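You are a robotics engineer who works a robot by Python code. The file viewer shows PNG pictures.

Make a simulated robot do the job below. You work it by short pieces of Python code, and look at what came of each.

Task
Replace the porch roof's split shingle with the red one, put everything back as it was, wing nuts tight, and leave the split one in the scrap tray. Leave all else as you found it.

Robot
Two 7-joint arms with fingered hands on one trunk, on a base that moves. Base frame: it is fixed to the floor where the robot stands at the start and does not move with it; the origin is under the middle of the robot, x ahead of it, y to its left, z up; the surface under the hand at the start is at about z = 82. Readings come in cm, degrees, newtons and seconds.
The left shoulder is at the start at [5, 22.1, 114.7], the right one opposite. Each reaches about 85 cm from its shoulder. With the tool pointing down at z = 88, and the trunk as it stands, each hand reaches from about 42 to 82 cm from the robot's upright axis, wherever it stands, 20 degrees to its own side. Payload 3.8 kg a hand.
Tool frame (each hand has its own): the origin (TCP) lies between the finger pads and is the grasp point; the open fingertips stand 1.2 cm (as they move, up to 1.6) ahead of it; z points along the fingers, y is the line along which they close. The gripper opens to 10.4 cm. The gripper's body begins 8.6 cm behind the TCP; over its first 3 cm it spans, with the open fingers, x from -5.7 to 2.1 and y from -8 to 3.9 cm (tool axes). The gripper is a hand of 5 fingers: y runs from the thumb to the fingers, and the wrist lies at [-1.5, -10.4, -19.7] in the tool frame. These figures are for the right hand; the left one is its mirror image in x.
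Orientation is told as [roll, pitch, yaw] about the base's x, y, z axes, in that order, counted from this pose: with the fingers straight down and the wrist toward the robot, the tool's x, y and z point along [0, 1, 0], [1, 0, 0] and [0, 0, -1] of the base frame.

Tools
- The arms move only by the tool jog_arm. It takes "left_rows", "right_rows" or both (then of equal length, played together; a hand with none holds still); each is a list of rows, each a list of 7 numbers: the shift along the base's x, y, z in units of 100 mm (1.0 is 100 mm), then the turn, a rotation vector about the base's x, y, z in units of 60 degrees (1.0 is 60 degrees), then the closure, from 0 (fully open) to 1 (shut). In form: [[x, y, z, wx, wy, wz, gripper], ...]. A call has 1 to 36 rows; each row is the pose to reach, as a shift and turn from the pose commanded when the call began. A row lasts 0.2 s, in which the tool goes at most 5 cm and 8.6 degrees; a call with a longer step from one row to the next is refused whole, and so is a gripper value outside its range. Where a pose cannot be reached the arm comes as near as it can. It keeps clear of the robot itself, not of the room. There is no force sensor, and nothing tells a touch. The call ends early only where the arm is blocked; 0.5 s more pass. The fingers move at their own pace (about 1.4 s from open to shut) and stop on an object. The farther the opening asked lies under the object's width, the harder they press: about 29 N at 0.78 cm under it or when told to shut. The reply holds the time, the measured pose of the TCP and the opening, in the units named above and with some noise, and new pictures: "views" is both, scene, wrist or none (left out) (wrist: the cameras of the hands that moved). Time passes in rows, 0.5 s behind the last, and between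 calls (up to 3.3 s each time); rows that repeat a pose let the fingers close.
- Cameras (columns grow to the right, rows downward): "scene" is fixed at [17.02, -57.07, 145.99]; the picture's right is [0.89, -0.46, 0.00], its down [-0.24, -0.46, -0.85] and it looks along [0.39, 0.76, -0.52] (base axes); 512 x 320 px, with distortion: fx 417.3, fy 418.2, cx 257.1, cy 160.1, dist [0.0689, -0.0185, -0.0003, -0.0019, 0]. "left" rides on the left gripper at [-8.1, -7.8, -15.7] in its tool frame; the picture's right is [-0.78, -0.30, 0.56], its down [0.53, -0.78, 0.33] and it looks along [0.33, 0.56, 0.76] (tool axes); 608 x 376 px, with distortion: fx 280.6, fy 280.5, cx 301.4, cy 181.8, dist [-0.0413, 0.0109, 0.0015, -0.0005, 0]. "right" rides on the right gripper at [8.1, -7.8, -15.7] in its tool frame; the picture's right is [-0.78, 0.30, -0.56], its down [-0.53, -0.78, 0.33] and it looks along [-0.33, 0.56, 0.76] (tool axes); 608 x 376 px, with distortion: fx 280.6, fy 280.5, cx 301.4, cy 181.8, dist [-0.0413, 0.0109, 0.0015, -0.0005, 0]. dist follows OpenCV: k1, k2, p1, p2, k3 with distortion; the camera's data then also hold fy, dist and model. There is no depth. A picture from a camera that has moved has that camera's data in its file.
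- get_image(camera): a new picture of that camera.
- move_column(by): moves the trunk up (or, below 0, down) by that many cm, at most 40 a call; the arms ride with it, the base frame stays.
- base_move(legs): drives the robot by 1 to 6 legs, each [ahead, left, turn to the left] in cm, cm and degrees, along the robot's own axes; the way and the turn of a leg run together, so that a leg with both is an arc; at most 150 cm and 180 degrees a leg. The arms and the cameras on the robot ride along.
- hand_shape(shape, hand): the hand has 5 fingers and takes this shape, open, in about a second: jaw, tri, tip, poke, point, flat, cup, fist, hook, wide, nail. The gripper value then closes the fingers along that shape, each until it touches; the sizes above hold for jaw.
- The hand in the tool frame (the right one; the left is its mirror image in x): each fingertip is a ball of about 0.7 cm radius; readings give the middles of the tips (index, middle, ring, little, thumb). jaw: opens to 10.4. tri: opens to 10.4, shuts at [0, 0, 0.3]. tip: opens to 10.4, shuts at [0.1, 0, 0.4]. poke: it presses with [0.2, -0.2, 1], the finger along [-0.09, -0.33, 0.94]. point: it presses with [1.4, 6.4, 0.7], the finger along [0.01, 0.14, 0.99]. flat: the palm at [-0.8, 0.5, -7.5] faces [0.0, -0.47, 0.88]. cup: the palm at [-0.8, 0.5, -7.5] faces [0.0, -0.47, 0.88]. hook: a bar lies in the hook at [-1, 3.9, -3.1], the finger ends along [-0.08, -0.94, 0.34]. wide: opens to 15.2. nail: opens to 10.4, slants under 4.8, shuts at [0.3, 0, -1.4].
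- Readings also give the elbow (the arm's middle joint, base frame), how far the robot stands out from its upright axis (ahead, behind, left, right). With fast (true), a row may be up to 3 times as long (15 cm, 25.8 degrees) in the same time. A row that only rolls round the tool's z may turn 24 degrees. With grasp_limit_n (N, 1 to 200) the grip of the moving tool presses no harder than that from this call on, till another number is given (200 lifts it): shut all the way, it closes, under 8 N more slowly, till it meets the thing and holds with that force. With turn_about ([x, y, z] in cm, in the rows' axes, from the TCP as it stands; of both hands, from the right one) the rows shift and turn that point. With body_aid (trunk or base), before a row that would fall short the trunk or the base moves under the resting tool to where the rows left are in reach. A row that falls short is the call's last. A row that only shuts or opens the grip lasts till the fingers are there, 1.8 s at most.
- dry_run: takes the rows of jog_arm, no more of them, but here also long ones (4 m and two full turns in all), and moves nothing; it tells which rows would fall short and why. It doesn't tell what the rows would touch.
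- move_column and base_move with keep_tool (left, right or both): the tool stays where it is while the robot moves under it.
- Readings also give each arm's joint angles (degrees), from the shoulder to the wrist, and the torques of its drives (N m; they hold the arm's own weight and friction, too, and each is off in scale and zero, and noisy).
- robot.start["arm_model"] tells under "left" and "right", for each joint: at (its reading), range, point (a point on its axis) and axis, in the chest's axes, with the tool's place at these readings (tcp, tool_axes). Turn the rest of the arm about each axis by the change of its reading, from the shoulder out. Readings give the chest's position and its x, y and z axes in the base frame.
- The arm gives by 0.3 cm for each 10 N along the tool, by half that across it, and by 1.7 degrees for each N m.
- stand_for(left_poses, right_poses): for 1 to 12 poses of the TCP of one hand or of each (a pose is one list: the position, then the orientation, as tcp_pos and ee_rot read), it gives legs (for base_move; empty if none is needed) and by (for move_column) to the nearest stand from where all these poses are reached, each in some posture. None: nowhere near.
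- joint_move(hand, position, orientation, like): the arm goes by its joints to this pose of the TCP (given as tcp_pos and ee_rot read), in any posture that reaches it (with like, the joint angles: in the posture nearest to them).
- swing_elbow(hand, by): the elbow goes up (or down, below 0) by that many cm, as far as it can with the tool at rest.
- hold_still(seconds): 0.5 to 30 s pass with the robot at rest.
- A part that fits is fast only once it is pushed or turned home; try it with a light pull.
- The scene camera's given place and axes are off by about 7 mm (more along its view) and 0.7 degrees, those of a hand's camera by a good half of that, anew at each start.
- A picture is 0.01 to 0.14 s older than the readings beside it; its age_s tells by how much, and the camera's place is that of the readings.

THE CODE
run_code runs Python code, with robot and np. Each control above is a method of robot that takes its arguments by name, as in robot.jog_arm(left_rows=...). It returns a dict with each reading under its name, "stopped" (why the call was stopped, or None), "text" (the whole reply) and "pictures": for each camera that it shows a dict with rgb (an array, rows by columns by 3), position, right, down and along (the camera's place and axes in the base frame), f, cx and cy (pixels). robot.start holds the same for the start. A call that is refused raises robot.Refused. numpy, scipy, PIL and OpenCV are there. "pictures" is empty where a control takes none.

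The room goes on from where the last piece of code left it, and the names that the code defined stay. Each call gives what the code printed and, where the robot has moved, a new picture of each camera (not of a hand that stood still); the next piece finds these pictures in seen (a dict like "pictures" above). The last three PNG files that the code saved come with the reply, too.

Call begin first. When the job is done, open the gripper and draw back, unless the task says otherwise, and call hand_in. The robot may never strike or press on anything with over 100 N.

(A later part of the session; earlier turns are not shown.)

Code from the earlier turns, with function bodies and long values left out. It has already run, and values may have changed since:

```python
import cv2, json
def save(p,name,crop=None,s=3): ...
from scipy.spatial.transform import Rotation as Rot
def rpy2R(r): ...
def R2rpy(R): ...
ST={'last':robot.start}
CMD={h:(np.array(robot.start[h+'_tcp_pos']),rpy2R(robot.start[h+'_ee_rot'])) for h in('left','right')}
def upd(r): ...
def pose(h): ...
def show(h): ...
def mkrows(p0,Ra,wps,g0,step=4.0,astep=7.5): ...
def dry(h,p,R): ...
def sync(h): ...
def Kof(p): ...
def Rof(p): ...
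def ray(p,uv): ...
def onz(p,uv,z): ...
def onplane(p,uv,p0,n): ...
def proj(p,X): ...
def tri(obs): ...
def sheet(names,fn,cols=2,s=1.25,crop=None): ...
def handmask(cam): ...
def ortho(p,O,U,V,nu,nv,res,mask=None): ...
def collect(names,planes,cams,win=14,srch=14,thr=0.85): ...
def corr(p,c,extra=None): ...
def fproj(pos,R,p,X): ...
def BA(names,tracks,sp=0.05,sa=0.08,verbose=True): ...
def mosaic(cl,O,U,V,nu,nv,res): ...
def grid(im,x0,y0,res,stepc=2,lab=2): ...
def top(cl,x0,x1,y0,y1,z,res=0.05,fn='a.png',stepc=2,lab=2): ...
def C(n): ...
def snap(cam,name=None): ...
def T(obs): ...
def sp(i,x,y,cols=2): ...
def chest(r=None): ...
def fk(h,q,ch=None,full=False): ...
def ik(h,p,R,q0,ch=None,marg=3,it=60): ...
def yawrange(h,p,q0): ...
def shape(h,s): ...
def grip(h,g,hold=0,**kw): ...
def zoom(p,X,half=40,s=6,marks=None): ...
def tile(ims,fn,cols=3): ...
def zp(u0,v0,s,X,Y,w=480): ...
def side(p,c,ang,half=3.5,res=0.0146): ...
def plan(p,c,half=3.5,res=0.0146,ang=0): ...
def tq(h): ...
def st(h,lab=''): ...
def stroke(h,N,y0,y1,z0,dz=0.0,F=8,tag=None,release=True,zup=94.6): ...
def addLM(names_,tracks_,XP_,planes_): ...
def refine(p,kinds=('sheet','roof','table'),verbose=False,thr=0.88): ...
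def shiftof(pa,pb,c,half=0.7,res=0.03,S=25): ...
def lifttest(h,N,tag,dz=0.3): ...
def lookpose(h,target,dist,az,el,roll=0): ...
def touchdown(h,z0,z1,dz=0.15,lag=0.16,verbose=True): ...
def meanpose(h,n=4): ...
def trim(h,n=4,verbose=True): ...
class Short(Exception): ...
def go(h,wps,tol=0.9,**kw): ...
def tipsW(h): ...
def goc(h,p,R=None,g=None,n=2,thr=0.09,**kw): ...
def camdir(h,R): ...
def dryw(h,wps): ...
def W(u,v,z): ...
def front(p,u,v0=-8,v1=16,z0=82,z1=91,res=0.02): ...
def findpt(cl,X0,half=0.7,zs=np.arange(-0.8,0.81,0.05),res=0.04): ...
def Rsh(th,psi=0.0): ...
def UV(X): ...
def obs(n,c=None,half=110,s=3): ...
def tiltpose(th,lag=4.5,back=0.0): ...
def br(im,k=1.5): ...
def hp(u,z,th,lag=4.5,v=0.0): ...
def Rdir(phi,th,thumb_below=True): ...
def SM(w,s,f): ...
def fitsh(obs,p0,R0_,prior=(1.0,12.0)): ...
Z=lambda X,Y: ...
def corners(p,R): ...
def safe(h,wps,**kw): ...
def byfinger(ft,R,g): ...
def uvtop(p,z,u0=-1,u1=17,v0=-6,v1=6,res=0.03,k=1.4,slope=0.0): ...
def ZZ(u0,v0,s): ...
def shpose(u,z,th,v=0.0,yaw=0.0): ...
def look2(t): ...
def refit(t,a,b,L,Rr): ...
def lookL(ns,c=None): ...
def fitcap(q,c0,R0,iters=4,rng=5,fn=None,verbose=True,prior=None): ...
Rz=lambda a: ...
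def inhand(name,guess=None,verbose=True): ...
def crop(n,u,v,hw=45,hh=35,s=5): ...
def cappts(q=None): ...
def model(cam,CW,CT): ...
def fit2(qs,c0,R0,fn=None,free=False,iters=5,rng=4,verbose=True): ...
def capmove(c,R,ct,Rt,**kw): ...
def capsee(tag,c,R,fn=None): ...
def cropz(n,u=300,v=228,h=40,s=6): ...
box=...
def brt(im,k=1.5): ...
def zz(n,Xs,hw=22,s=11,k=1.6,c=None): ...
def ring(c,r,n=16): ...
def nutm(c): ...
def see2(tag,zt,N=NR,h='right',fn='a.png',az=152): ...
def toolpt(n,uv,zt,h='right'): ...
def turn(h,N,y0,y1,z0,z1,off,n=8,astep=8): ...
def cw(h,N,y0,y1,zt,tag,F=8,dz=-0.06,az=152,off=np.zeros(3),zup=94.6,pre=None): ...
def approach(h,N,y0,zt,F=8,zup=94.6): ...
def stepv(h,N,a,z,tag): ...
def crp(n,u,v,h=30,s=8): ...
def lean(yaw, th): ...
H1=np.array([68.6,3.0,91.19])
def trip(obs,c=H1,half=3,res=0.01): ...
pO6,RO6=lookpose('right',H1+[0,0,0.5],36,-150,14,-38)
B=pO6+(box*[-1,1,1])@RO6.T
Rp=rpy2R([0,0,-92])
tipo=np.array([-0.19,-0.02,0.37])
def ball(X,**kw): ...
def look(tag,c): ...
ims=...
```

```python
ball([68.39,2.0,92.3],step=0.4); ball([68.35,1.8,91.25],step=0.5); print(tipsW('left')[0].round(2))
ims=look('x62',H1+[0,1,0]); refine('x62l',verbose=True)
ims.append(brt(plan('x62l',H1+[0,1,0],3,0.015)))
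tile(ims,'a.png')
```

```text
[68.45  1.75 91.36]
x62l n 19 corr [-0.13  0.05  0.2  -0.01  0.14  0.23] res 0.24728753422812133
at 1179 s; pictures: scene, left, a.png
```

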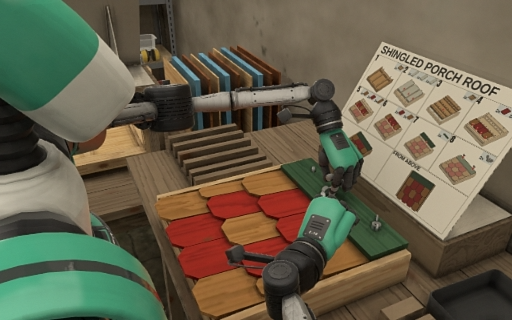

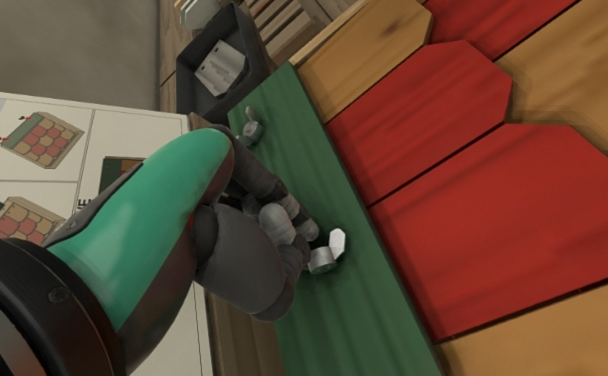

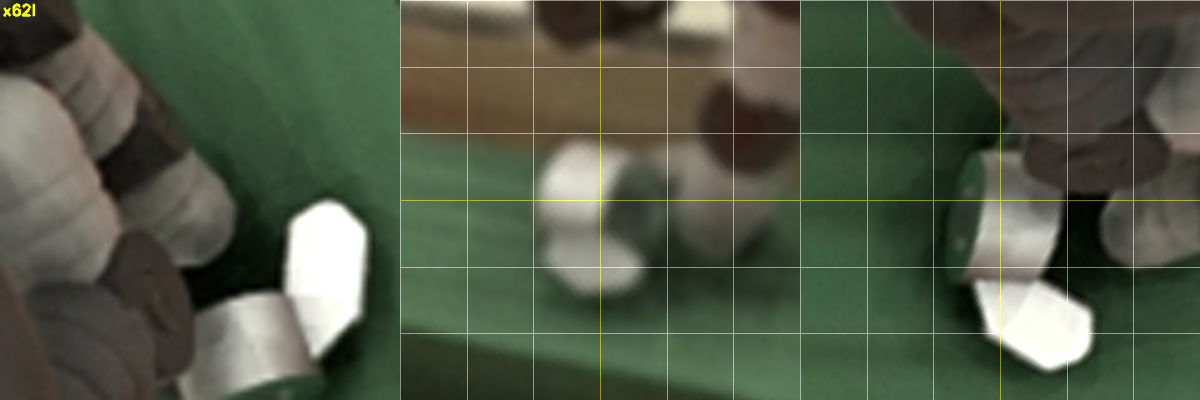

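```python
ims=[]
ball([68.3,3.15,91.12],step=0.25); print(tipsW('left')[0].round(2)); ims+=look('x63',H1+[0,1.5,0])
ball([68.32,3.7,91.45],step=0.15); print(tipsW('left')[0].round(2)); ims+=look('x64',H1+[0,1.5,0])
ball([68.34,4.25,91.75],step=0.15); print(tipsW('left')[0].round(2)); ims+=look('x65',H1+[0,1.5,0])
tile(ims[0::2]+ims[1::2],'a.png')
```

```text
[68.14  2.98 91.12]
[68.3   3.49 91.45]
[68.3   3.99 91.78]
at 1184 s; pictures: scene, left, a.png
```

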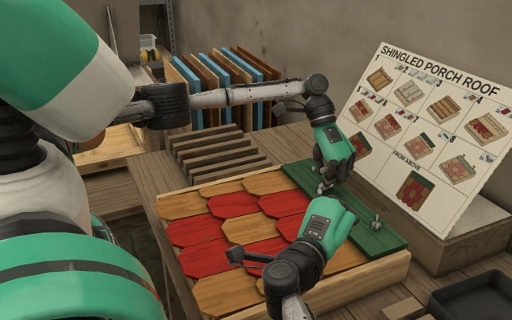

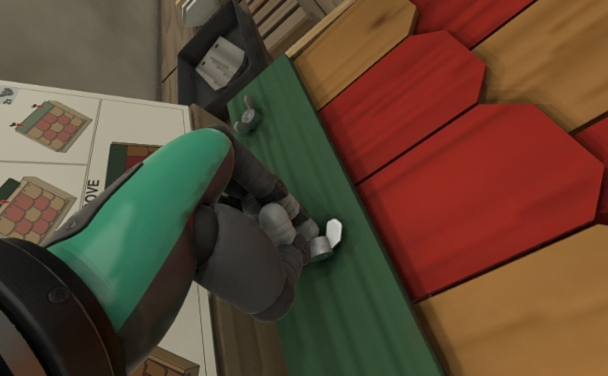

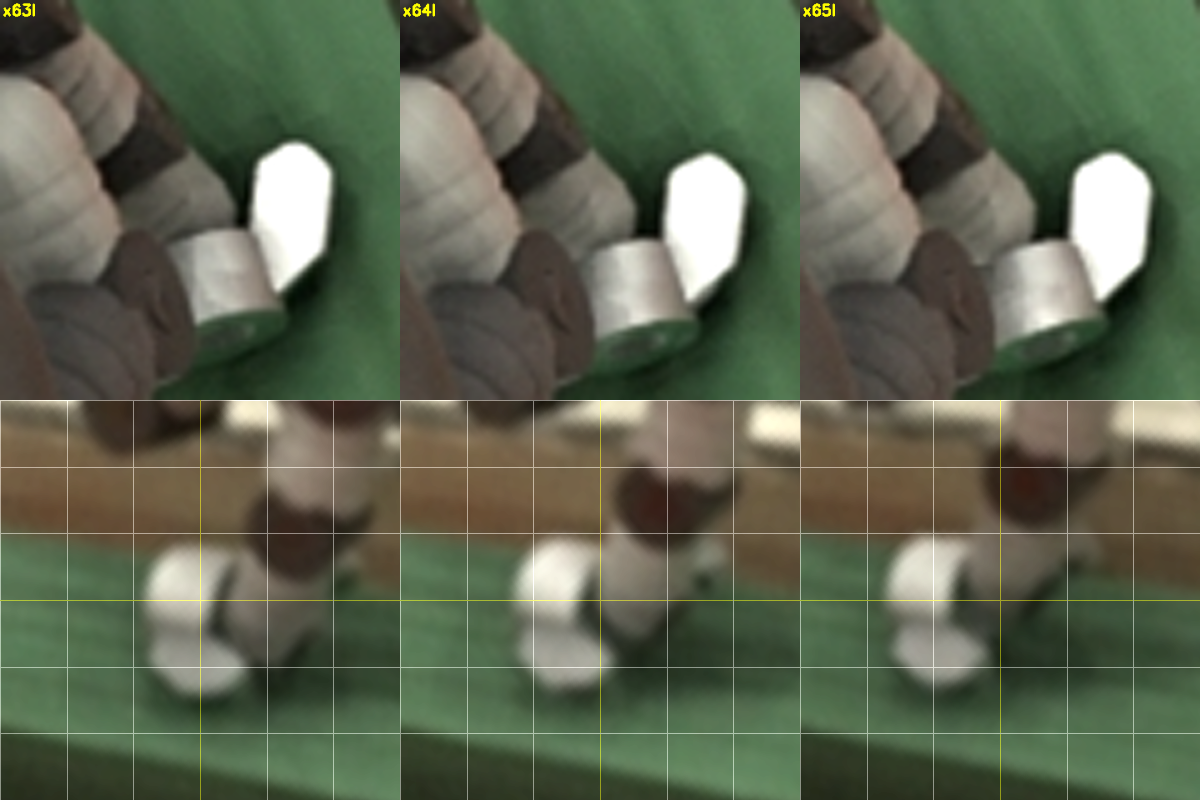

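```python
ball([68.34,3.0,91.9],step=0.5); ball([68.34,3.0,96],step=1.2)
shape('left','tip'); grip('left',0.76,hold=2,grasp_limit_n=200)
go('left',([68.35,5.3,95],Rp,None),quiet=True)
snap('left','x66l'); snap('right','x66r'); refine('x66l',verbose=True); refine('x66r',kinds=('sheet',))
Hn=np.array([68.35,5.3,91.19])
tile([brt(plan('x66l',Hn,3,0.01),1.2),brt(side('x66r',Hn,-60,3,0.01),1.2)],'a.png',cols=2)
Rx=lambda a: Rot.from_euler('x',a,degrees=True).as_matrix()
Rt=Rx(-38)@Rp; print((Rt@[1.5,-10.4,-19.7]).round(1))
print(dryw('left',[([68.35,0.5,92.3],Rp,None),([68.35,1.5,92.1],Rt,None),([68.35,5,92.1],Rt,None)])); st('left')
```

```text
x66l n 37 corr [ 0.04  0.01  0.04 -0.11  0.04  0.05] res 0.3635936070800909
[ 1.9 20.3  9.2]
every row is in reach
 [68.34, 5.09, 95.15] [0.0, 0.3, -91.9] w 2.52 tq [18.55, 0.98, 5.39, 2.13, 0.59, 0.09, 0.03] tips [[-0.05, 1.85, 0.36], [0.83, -0.42, -4.66], [-0.07, -2.01, 0.29]]
at 1190 s; pictures: scene, left, a.png
```

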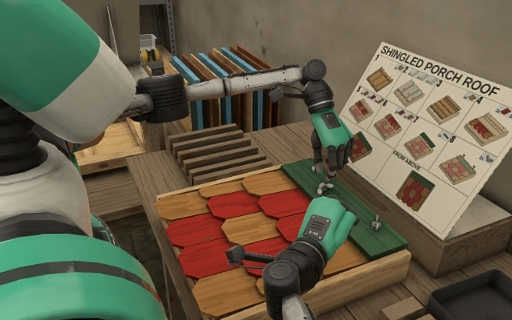

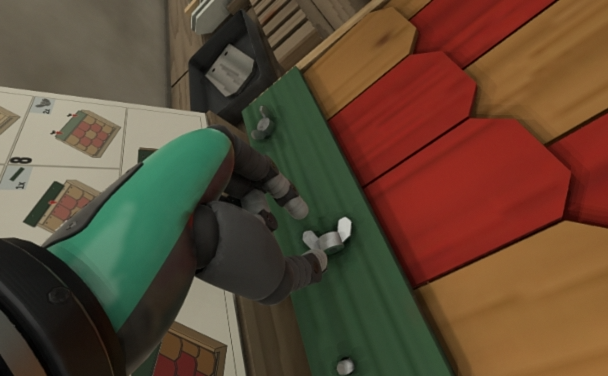

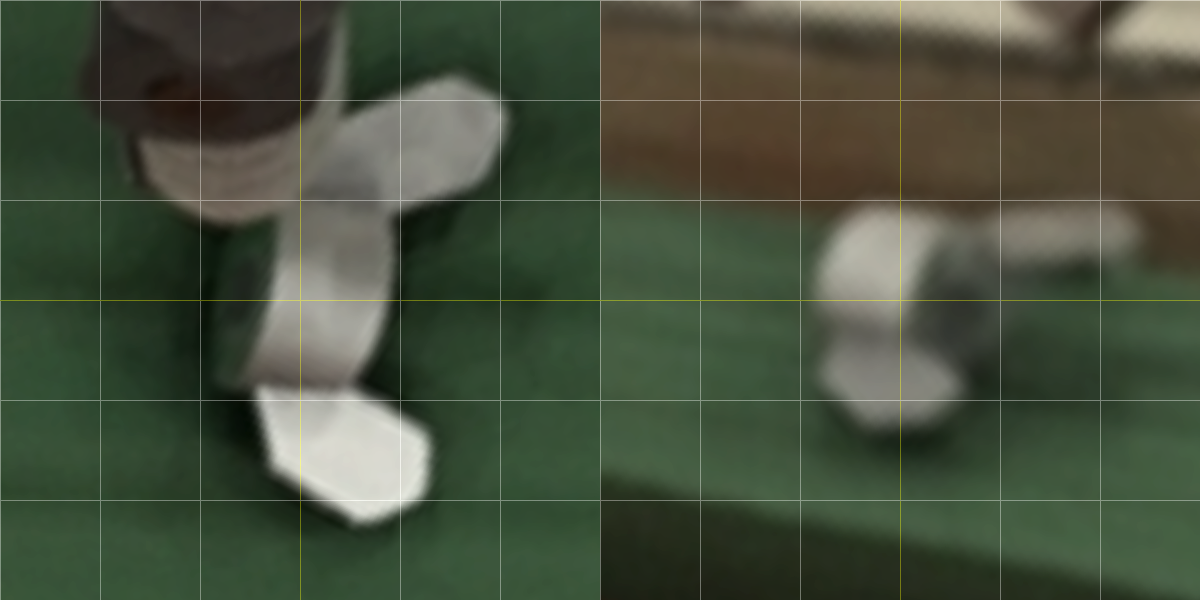

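```python
Rp=rpy2R([0,0,-93])
go('left',([68.45,5.35,92.08],Rp,None),quiet=True,step=0.7); st('left'); ims=look('x67',Hn)
grip('left',1.0,hold=8,grasp_limit_n=4); st('left'); ims+=look('x68',Hn)
go('left',[([68.45,5.35,92.35],None,None),([68.35,1.3,92.35],None,None)],quiet=True,step=0.7); st('left'); ims+=look('x69',Hn+[0,-4,0])
tile(ims[0::2]+ims[1::2],'a.png')
```

```text
[68.44, 5.33, 92.21] [-0.1, 0.1, -92.9] w 2.52 tq [18.09, 1.3, 5.43, 2.44, 0.65, 0.13, -0.08] tips [[-0.05, 1.85, 0.36], [0.83, -0.42, -4.66], [-0.07, -2.01, 0.29]]
 [68.43, 5.33, 92.23] [-0.1, 0.1, -92.9] w 0.95 tq [18.38, 1.28, 5.12, 2.63, 0.71, 0.04, -0.09] tips [[-0.08, 1.21, 0.39], [0.77, -0.33, -5.48], [0.0, -0.98, 0.36]]
 [68.19, 1.16, 92.47] [-0.1, 0.2, -92.9] w 0.93 tq [18.49, 1.74, 5.5, 2.25, 0.68, 0.1, -0.05] tips [[-0.08, 1.21, 0.39], [0.77, -0.33, -5.48], [0.0, -0.98, 0.36]]
at 1195 s; pictures: scene, left, a.png
```

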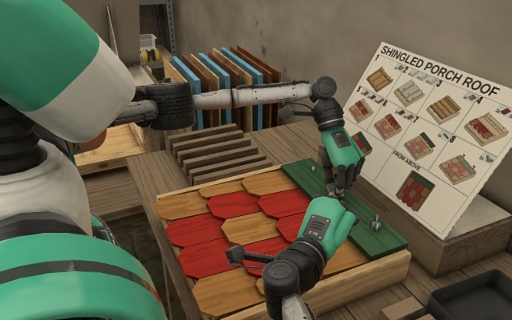

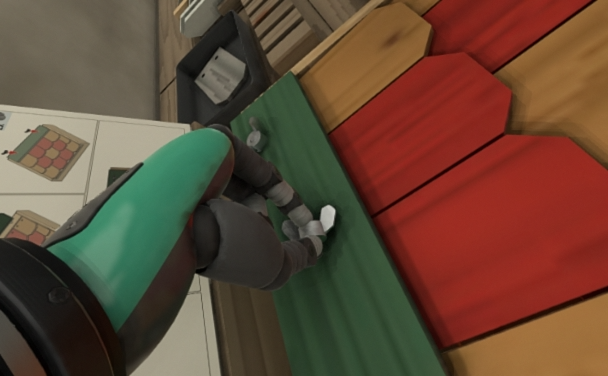

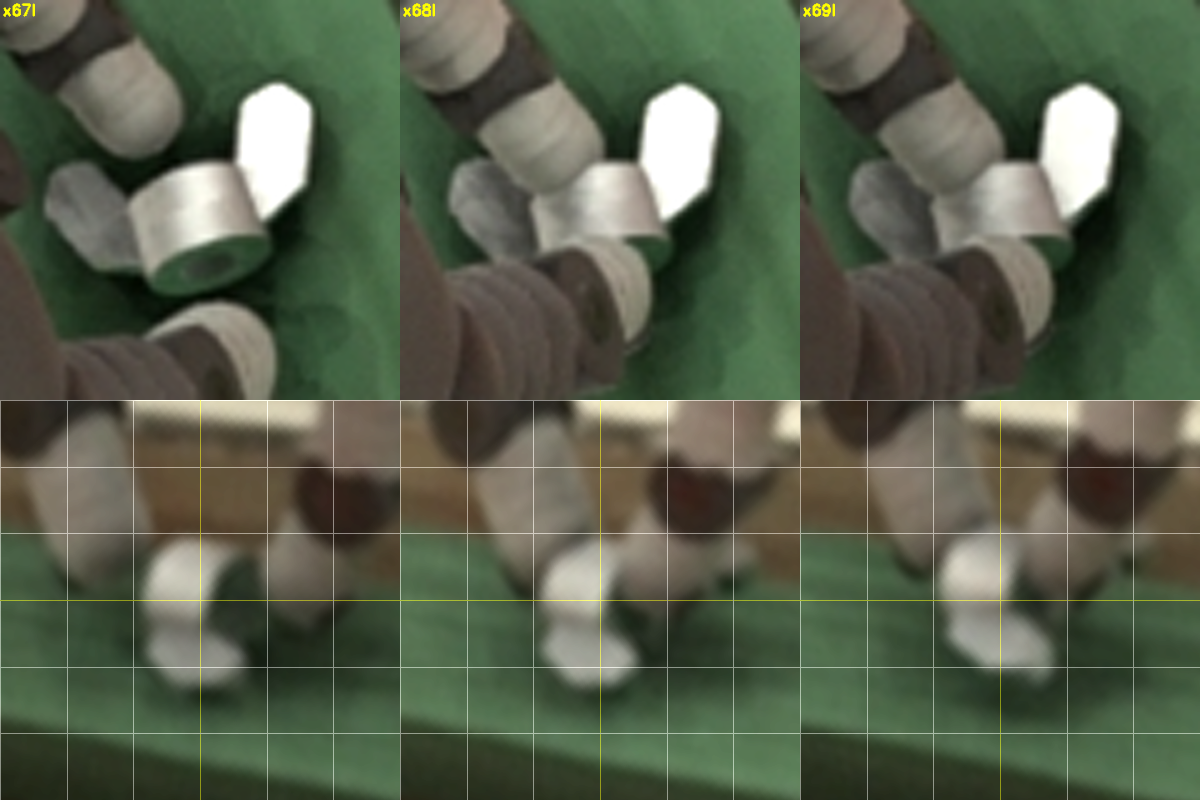

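```python
Pt=np.array([0,-0.45,1.95])
Pw=np.array([68.35,1.8,90.27])
def tiltpose(th,P):
    R=Rz(-3)@Rx(-th)@rpy2R([0,0,-90]); return (np.array(P)-R@Pt,R,None)
ims=[]
safe('left',[tiltpose(10,Pw+[0,0,0.15]),tiltpose(20,Pw+[0,0,0.15])],quiet=True,astep=4); st('left'); print(tipsW('left')[[0,4]].round(2)); ims+=look('x70',Pw+[0,0,1])
safe('left',[tiltpose(30,Pw+[0,0,0.15]),tiltpose(39,Pw+[0,0,0.1])],quiet=True,astep=4); st('left'); print(tipsW('left')[[0,4]].round(2)); ims+=look('x71',Pw+[0,0,1])
tile(ims[0::2]+ims[1::2],'a.png',cols=2)
```

```text
[68.4, 1.95, 92.29] [-0.1, -20.1, -92.9] w 0.78 tq [18.84, 1.4, 4.59, 3.11, 1.01, -0.1, -0.09] tips [[-0.08, 1.21, 0.39], [0.77, -0.33, -5.48], [-0.09, -0.98, 0.28]]
[[68.26  0.69 92.34]
 [68.35  2.78 91.69]]
 [68.27, 2.51, 92.19] [-0.1, -38.7, -92.9] w 0.67 tq [18.11, 1.89, 1.95, 4.59, 0.98, -0.32, -0.04] tips [[-0.08, 1.21, 0.39], [0.81, -0.41, -5.46], [0.02, -0.98, 0.4]]
[[68.13  1.33 92.64]
 [68.32  3.02 91.27]]
at 1199 s; pictures: scene, left, a.png
```

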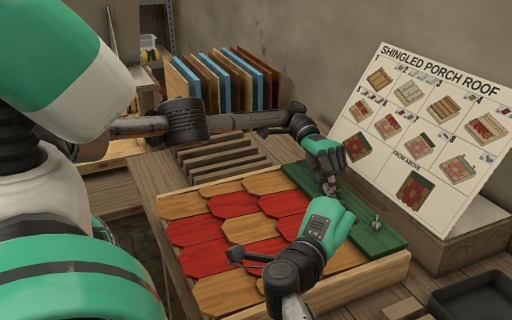

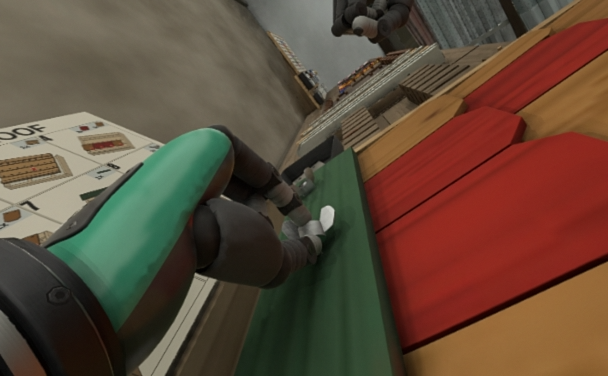

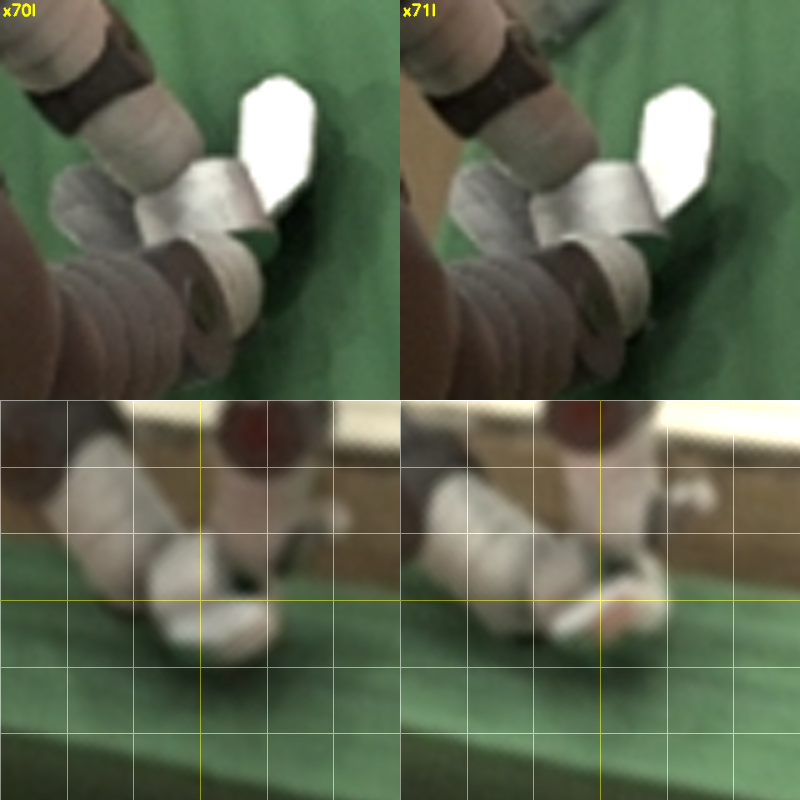

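```python
ims=[]
p,R,_=tiltpose(44,Pw+[0,0,-0.02]); safe('left',[(p,R,None)],quiet=True,astep=3); st('left'); print(tipsW('left')[[0,4]].round(2)); ims+=look('x72',Pw+[0,0,1])
go('left',(p+[0,0.15,0.12],None,0.86),quiet=True,hold=2); st('left'); print(tipsW('left')[[0,4]].round(2)); ims+=look('x73',Pw+[0,0,1])
go('left',(p+[0.03,0.9,0.15],None,None),quiet=True,step=0.15); st('left'); print(tipsW('left')[[0,4]].round(2)); ims+=look('x74',Pw+[0,0,1])
tile(ims[0::2]+ims[1::2],'a.png',cols=3)
```

```text
left hand would fall short: row 1 (row 1: the arm is stretched; short by 0.5 cm and 5.0 degrees; the last pose is in reach with the trunk moved by -10.0 cm; with body_aid the robot looks for a place from which the rows are in reach)
Traceback (most recent call last):
  File "code193", line 3, in <module>
    p,R,_=tiltpose(44,Pw+[0,0,-0.02]); safe('left',[(p,R,None)],quiet=True,astep=3); st('left'); print(tipsW('left')[[0,4]].round(2)); ims+=look('x72',Pw+[0,0,1])
                                       ~~~~^^^^^^^^^^^^^^^^^^^^^^^^^^^^^^^^^^^^^^^^
  File "code81", line 5, in safe
    if not t.startswith('every'): print(t); raise Short('dry')
                                            ^^^^^^^^^^^^^^^^^^
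Short: dry
at 1199 s; pictures: scene
```

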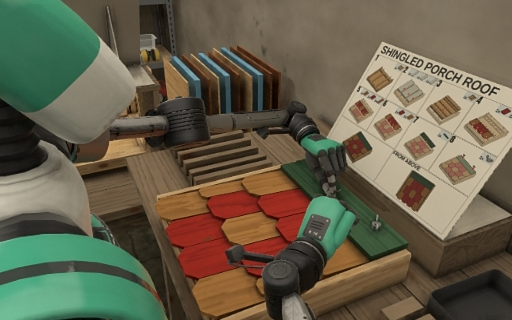

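```python
def tiltpose(th,P,yw=11):
    R=Rz(yw)@Rx(-th)@rpy2R([0,0,-90]); return (np.array(P)-R@Pt,R,None)
fw=Rz(11)@np.array([0,1.,0]); Pw=np.array([68.5,1.5,90.27])
p,R,_=tiltpose(44,Pw+[0,0,-0.02])
print(dryw('left',[tiltpose(39,Pw+[0,0,0.1]),(p,R,None),(p+fw*4,R,None)]))
ims=[]
safe('left',[tiltpose(39,Pw+[0,0,0.1]),(p,R,None)],quiet=True,astep=3); st('left'); print(tipsW('left')[[0,4]].round(2)); ims+=look('x72',Pw+[0,0,1])
go('left',(p+fw*0.15+[0,0,0.12],None,0.86),quiet=True,hold=2); st('left'); print(tipsW('left')[[0,4]].round(2)); ims+=look('x73',Pw+[0,0,1])
go('left',(p+fw*0.9+[0,0,0.15],None,None),quiet=True,step=0.15); st('left'); print(tipsW('left')[[0,4]].round(2)); ims+=look('x74',Pw+[0,0,1])
tile(ims[0::2]+ims[1::2],'a.png',cols=3)
```

```text
every row is in reach
 [68.25, 2.44, 91.91] [-0.5, -43.9, -78.7] w 0.78 tq [16.91, 3.73, 5.05, 4.38, 1.03, -0.15, -0.12] tips [[-0.08, 1.21, 0.39], [0.81, -0.41, -5.46], [-0.1, -1.0, 0.31]]
[[68.39  1.3  92.47]
 [68.05  2.92 90.99]]
 [68.24, 2.54, 92.13] [-0.5, -43.9, -78.8] w 1.24 tq [16.27, 3.99, 4.81, 4.23, 0.9, -0.07, -0.01] tips [[-0.1, 1.56, 0.41], [0.76, -0.41, -5.27], [-0.16, -1.36, 0.24]]
[[68.41  1.14 92.92]
 [67.92  3.31 91.02]]
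 [68.08, 3.39, 92.28] [-0.5, -43.9, -78.8] w 1.27 tq [15.3, 5.08, 4.4, 3.75, 0.65, -0.07, -0.11] tips [[-0.1, 1.56, 0.41], [0.79, -0.44, -5.17], [0.01, -1.38, 0.24]]
[[68.25  1.99 93.07]
 [67.93  4.2  91.15]]
at 1203 s; pictures: scene, left, a.png
```

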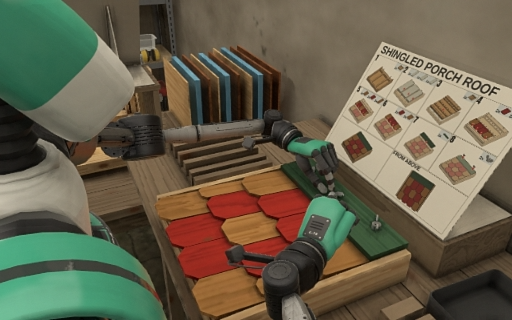

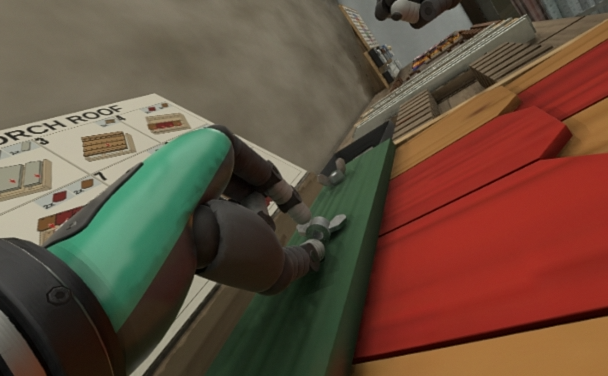

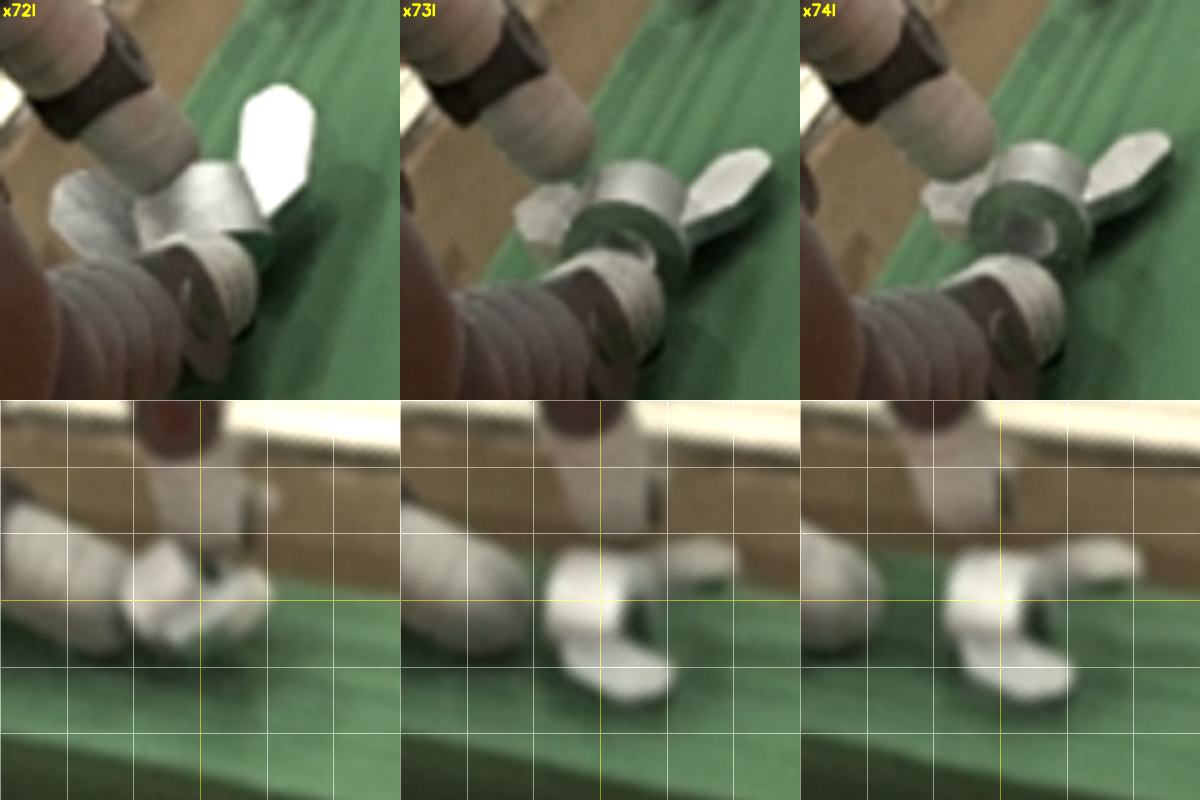

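```python
p,R=CMD['left']
go('left',(p+[0,0,3],None,0.76),quiet=True,step=0.8)
go('left',([68.5,1.5,95],rpy2R([0,0,-79]),None),quiet=True,astep=6)
snap('left','x75l'); snap('right','x75r'); refine('x75l',verbose=True); refine('x75r',kinds=('sheet',))
Hn=np.array([68.5,1.2,91.19])
tile([brt(plan('x75l',Hn,3,0.01),1.2),brt(side('x75r',Hn,-60,3,0.01),1.2)],'a.png',cols=2); print(C('x75l')['position'].round(1),C('x75r')['position'].round(1))
```

```text
x75l n 31 corr [-0.09 -0.13  0.08 -0.01  0.1   0.  ] res 0.18168325460005974
[ 59.1   7.6 110.8] [ 38.2 -14.3 100.3]
at 1208 s; pictures: scene, left, a.png
```

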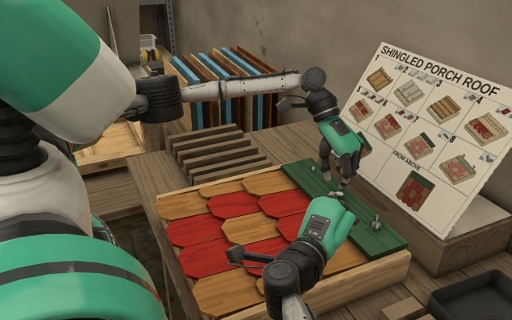

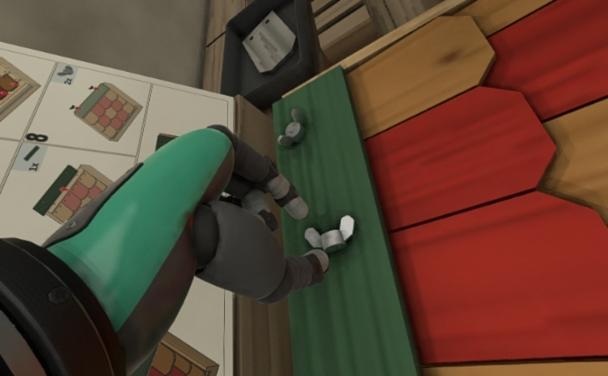

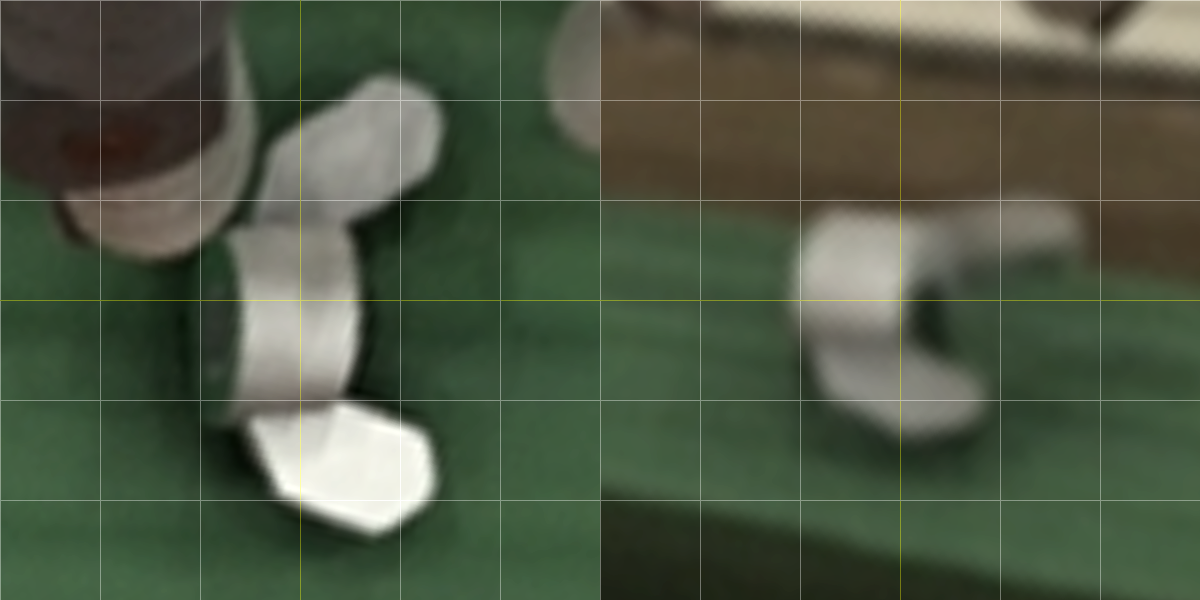

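```python
YW=8; fw=Rz(YW)@np.array([0,1.,0]); Pw=np.array([68.25,2.02,90.27])
def RT(th): return Rz(YW)@Rx(-th)@rpy2R([0,0,-90])
p0=Pw-0.5*fw+[0.07,0,1.52]
go('left',(p0+[0,0,2.5],RT(-17),0.8),quiet=True,astep=6)
go('left',(p0,None,None),quiet=True,step=0.6); st('left'); print((tipsW('left')[[0,4]]-Pw).round(2)); ims=look('x76',Pw+[0,0,1])
grip('left',1.0,hold=8,grasp_limit_n=4); st('left'); print((tipsW('left')[[0,4]]-Pw).round(2)); ims+=look('x77',Pw+[0,0,1])
pm,Rm=pose('left'); Pt=Rm.T@(Pw-pm); print(Pt.round(2))
tile(ims[0::2]+ims[1::2],'a.png',cols=2)
```

```text
[68.39, 1.42, 91.78] [-0.1, 17.1, -81.9] w 2.21 tq [17.56, 0.75, 6.24, 1.12, 0.38, 0.16, -0.03] tips [[0.04, 1.67, 0.43], [0.96, -0.37, -4.7], [0.01, -1.9, 0.36]]
[[ 0.39 -2.05  0.61]
 [-0.12  1.3   1.72]]
 [68.38, 1.41, 91.78] [-0.1, 17.1, -81.9] w 0.57 tq [18.63, 0.77, 6.38, 1.76, 0.3, 0.17, -0.1] tips [[-0.14, 1.07, 0.41], [0.81, -0.34, -5.48], [-0.04, -1.15, 0.29]]
[[ 0.12 -1.52  0.8 ]
 [-0.08  0.56  1.57]]
[-0.04 -0.15  1.63]
at 1212 s; pictures: scene, left, a.png
```

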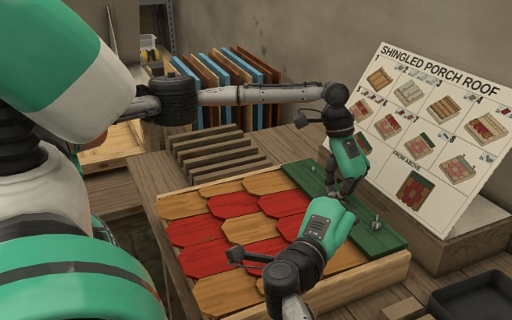

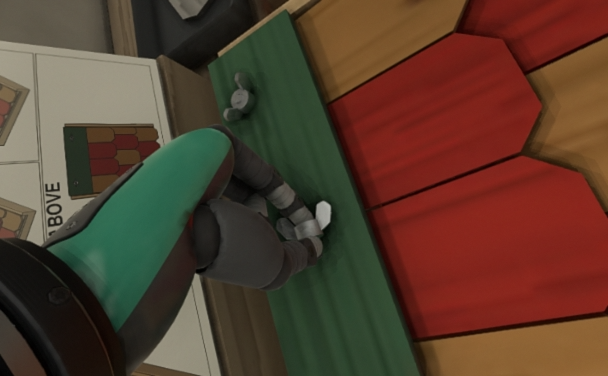

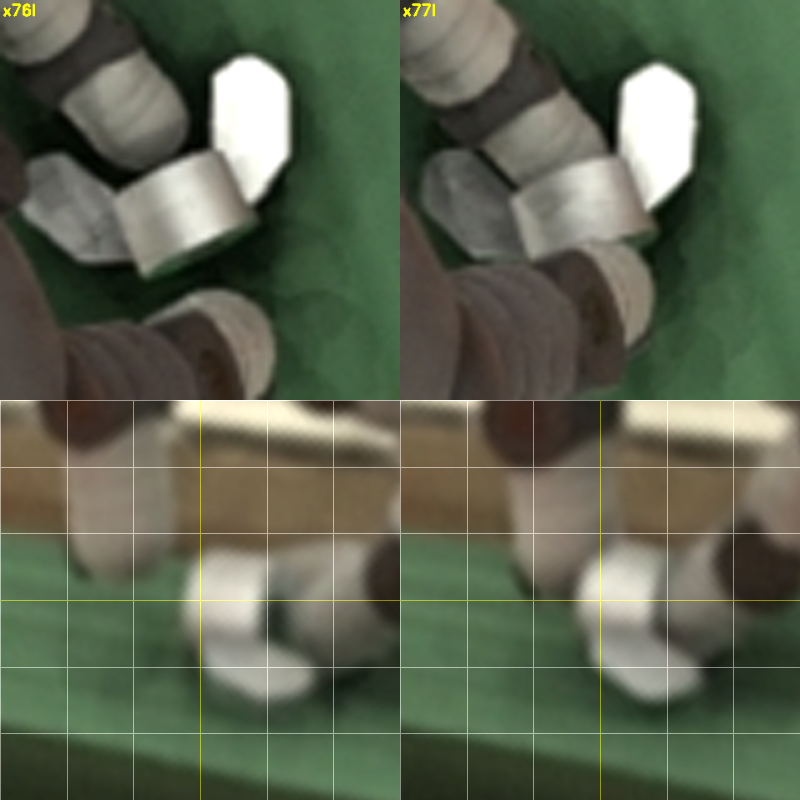

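```python
def tp(th,dz): R=RT(th); return (Pw+[0,0,dz]-R@Pt,R,None)
ims=[]
safe('left',[tp(-7,0.1),tp(3,0.12),tp(13,0.12)],quiet=True,astep=4); st('left'); print((tipsW('left')[[0,4]]-Pw).round(2)); ims+=look('x78',Pw+[0,0,1])
safe('left',[tp(22,0.1),tp(31,0.05)],quiet=True,astep=4); st('left'); print((tipsW('left')[[0,4]]-Pw).round(2)); ims+=look('x79',Pw+[0,0,1])
tile(ims[0::2]+ims[1::2],'a.png',cols=2)
```

```text
[68.35, 2.15, 91.86] [-0.3, -12.9, -82.0] w 0.57 tq [17.24, 2.35, 6.44, 2.89, 0.92, 0.33, -0.06] tips [[-0.14, 1.07, 0.41], [0.81, -0.34, -5.48], [-0.1, -1.1, 0.33]]
[[ 0.12 -1.01  1.43]
 [-0.14  1.1   1.02]]
 [68.15, 2.62, 91.93] [-0.1, -31.0, -81.9] w 0.58 tq [15.77, 2.93, 5.19, 3.87, 0.95, -0.03, -0.12] tips [[-0.14, 1.07, 0.41], [0.81, -0.34, -5.48], [-0.1, -1.1, 0.33]]
[[-0.08 -0.54  1.86]
 [-0.31  1.35  0.81]]
at 1216 s; pictures: scene, left, a.png
```

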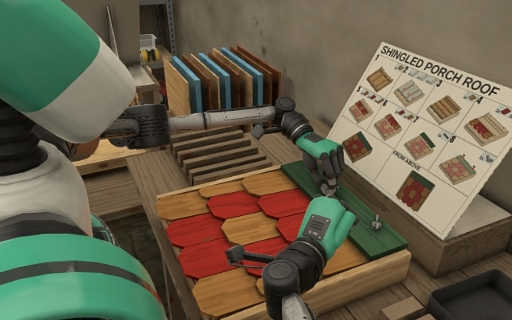

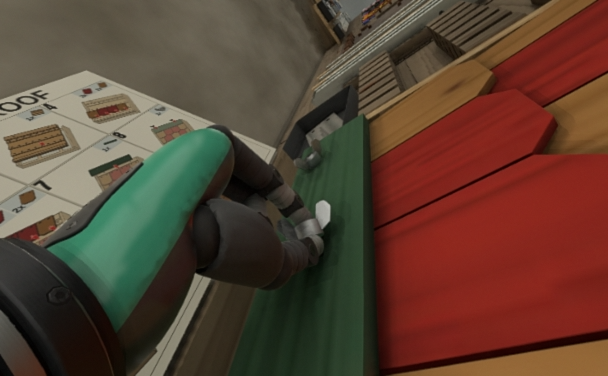

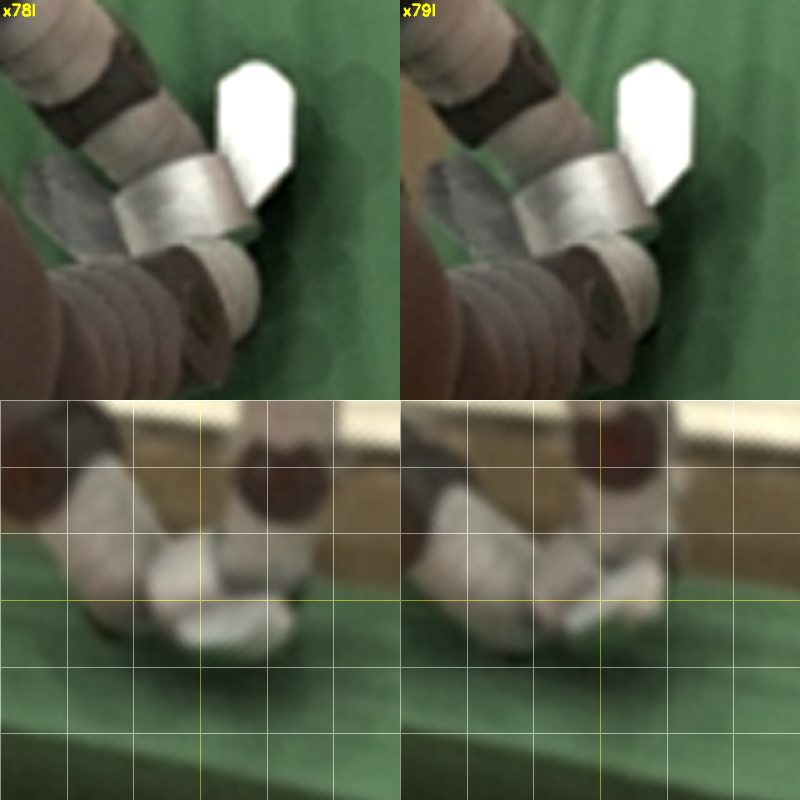

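```python
ims=[]
p,R=CMD['left']
go('left',(p+[0,0,-0.08],None,None),quiet=True); print((tipsW('left')[[0,4]]-Pw).round(2))
go('left',(p+fw*0.3+[0,0,-0.03],None,0.875),quiet=True,hold=2); st('left'); print((tipsW('left')[[0,4]]-Pw).round(2)); ims+=look('x80',Pw+[0,0,1])
go('left',(p+fw*0.9+[0,0,-0.03],None,None),quiet=True,step=0.15); st('left'); print((tipsW('left')[[0,4]]-Pw).round(2)); ims+=look('x81',Pw+[0,0,1])
tile(ims[0::2]+ims[1::2],'a.png',cols=2)
```

```text
[[-0.09 -0.54  1.81]
 [-0.33  1.24  0.77]]
 [68.09, 2.99, 91.82] [-0.1, -31.0, -81.9] w 1.55 tq [15.82, 3.52, 5.01, 3.16, 0.53, -0.04, -0.08] tips [[-0.11, 1.41, 0.43], [0.81, -0.34, -5.48], [-0.14, -1.25, 0.14]]
[[-0.07 -0.46  1.91]
 [-0.44  1.94  0.79]]
 [68.05, 3.59, 91.86] [-0.1, -31.0, -82.0] w 1.52 tq [16.64, 3.6, 5.16, 3.41, 0.69, -0.03, -0.03] tips [[-0.08, 1.28, 0.36], [0.93, -0.4, -5.02], [-0.14, -1.13, 0.23]]
[[-0.1   0.29  1.94]
 [-0.46  2.39  0.81]]
at 1220 s; pictures: scene, left, a.png
```

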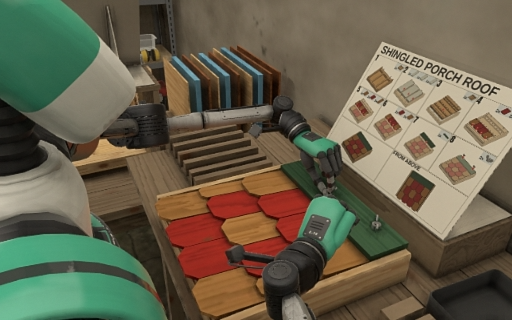

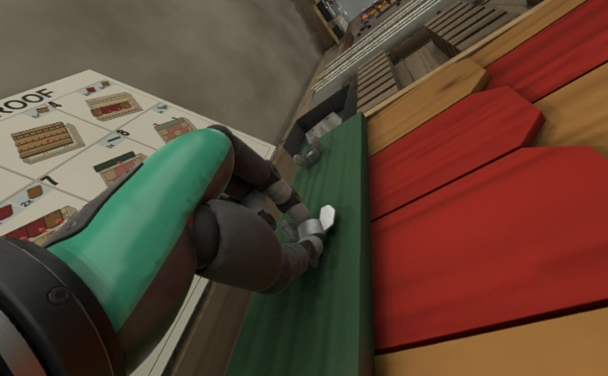

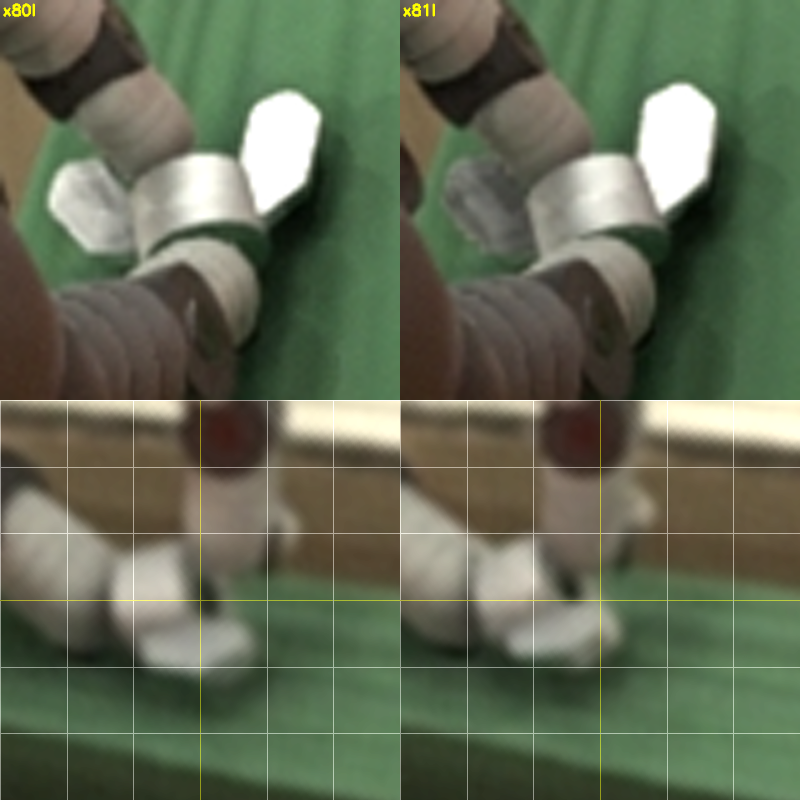

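```python
p,R=CMD['left']
go('left',(p+[0,0,0.3],None,0.78),quiet=True,hold=2)
go('left',(p+[0,0,3],None,0.76),quiet=True,step=0.6)
go('left',([68.3,2.0,95],rpy2R([0,0,-79]),None),quiet=True,astep=6)
snap('left','x82l'); snap('right','x82r'); refine('x82l',verbose=True); refine('x82r',kinds=('sheet',))
Hn=np.array([68.3,2.5,91.19])
tile([brt(plan('x82l',Hn,3,0.01),1.2),brt(side('x82r',Hn,-60,3,0.01),1.2)],'a.png',cols=2)
```

```text
x82l n 32 corr [-0.06 -0.    0.14 -0.01  0.18  0.08] res 0.22762245862428188
at 1224 s; pictures: scene, left, a.png
```

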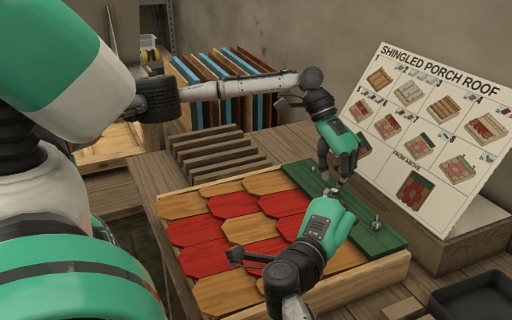

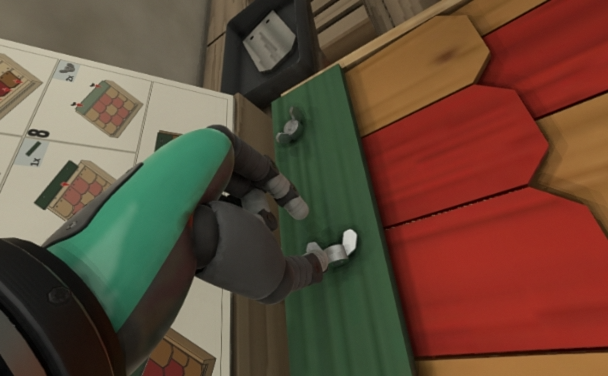

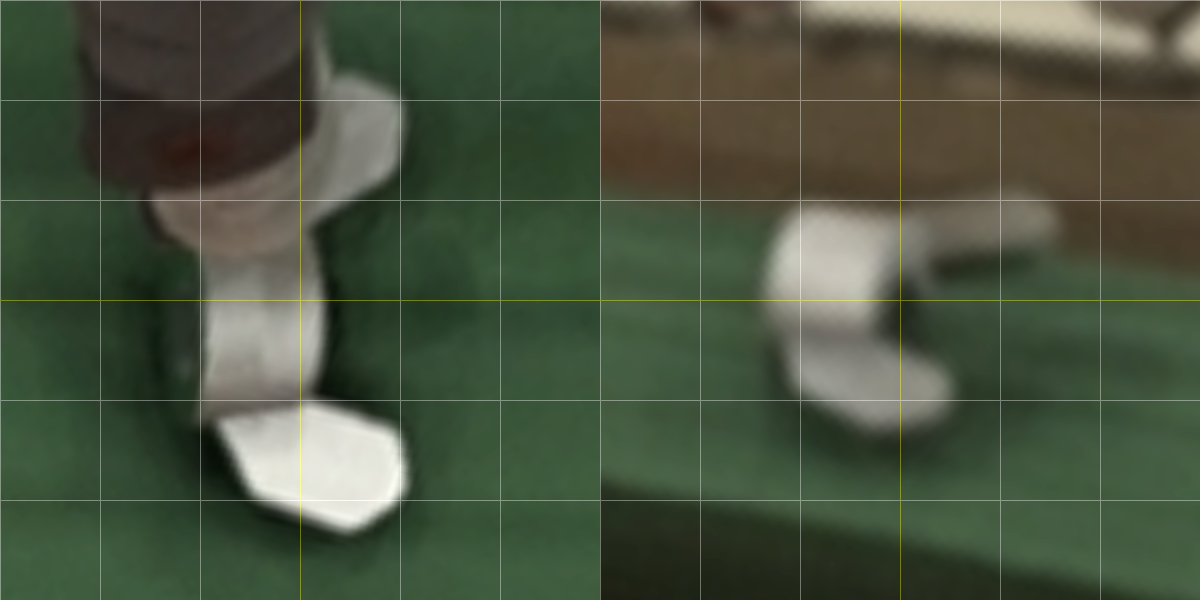

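```python
YW=9; fw=Rz(YW)@np.array([0,1.,0]); Pw=np.array([68.05,3.63,90.27])
R0=RT(-33); p0=Pw-0.70*fw+[0.05,0,1.9]
safe('left',[(p0-R0[:,2]*2+[0,0,1.5],R0,0.82),(p0-R0[:,2]*1.5,None,None)],quiet=True,astep=6,step=1)
go('left',(p0,None,None),quiet=True,step=0.4); st('left'); print((tipsW('left')[[0,4]]-Pw).round(2)); ims=look('x83',Pw+[0,0,1])
grip('left',1.0,hold=8,grasp_limit_n=3); st('left'); print((tipsW('left')[[0,4]]-Pw).round(2)); ims+=look('x84',Pw+[0,0,1])
pm,Rm=pose('left'); Pt=Rm.T@(Pw-pm); print(Pt.round(2))
tile(ims[0::2]+ims[1::2],'a.png',cols=2)
```

```text
[]
Traceback (most recent call last):
  File "code200", line 4, in <module>
    safe('left',[(p0-R0[:,2]*2+[0,0,1.5],R0,0.82),(p0-R0[:,2]*1.5,None,None)],quiet=True,astep=6,step=1)
    ~~~~^^^^^^^^^^^^^^^^^^^^^^^^^^^^^^^^^^^^^^^^^^^^^^^^^^^^^^^^^^^^^^^^^^^^^^^^^^^^^^^^^^^^^^^^^^^^^^^^
  File "code81", line 6, in safe
    return go(h,wps,**kw)
  File "code45", line 9, in go
    print([l for l in r['text'].split('\n') if 'short' in l or 'stop' in l or 'block' in l]); sync(h); raise Short(h)
                                                                                                       ^^^^^^^^^^^^^^
Short: left
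at 1227 s; pictures: scene, left
```

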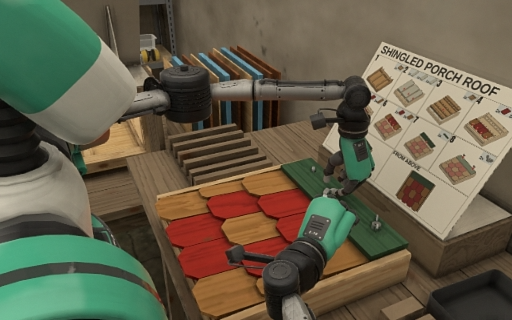

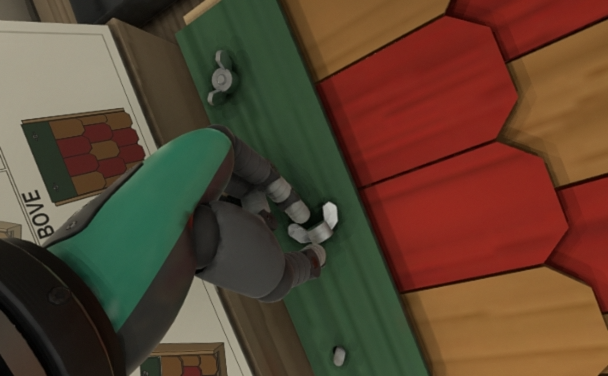

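```python
st('left'); show('left'); print((p0-R0[:,2]*1.5).round(2),R2rpy(R0)); print(ST['last']['text'][:400])
```

```text
[68.24, 2.17, 93.44] [-0.1, 32.8, -80.8] w 1.94 tq [19.03, 0.72, 5.19, 0.88, 0.09, 0.01, -0.12] tips [[0.01, 1.56, 0.43], [0.89, -0.37, -4.72], [0.04, -1.69, 0.29]]
left t 1226.9 [68.24, 2.17, 93.44] [-0.1, 32.8, -80.8] w 1.94 q [96.1, 17.9, -87.7, 49.7, 91.0, -88.1, -48.8] elb [40.37, 15.43, 115.48]
[68.34  2.13 93.43] [0. 0. 0.]
time: 1226.9
left_tcp_pos: [68.24, 2.17, 93.44]
left_ee_rot: [-0.1, 32.8, -80.8]
left_grip_width: 1.94
left_shape: tip
left_fingertips: [[0.01, 1.56, 0.43], [0.89, -0.37, -4.72], [2.59, -0.7, -5.49], [3.61, -0.78, -6.09], [0.04, -1.69, 0.29]]
left_joint angles: [96.1, 17.9, -87.7, 49.7, 91.0, -88.1, -48.8]
left_joint torques: [19.03, 0.72, 5.19, 0.88, 0.09, 0.01, -0.12]
left_elbow: [40.37, 15.43, 
at 1227 s; pictures: none, as the robot has not moved
```

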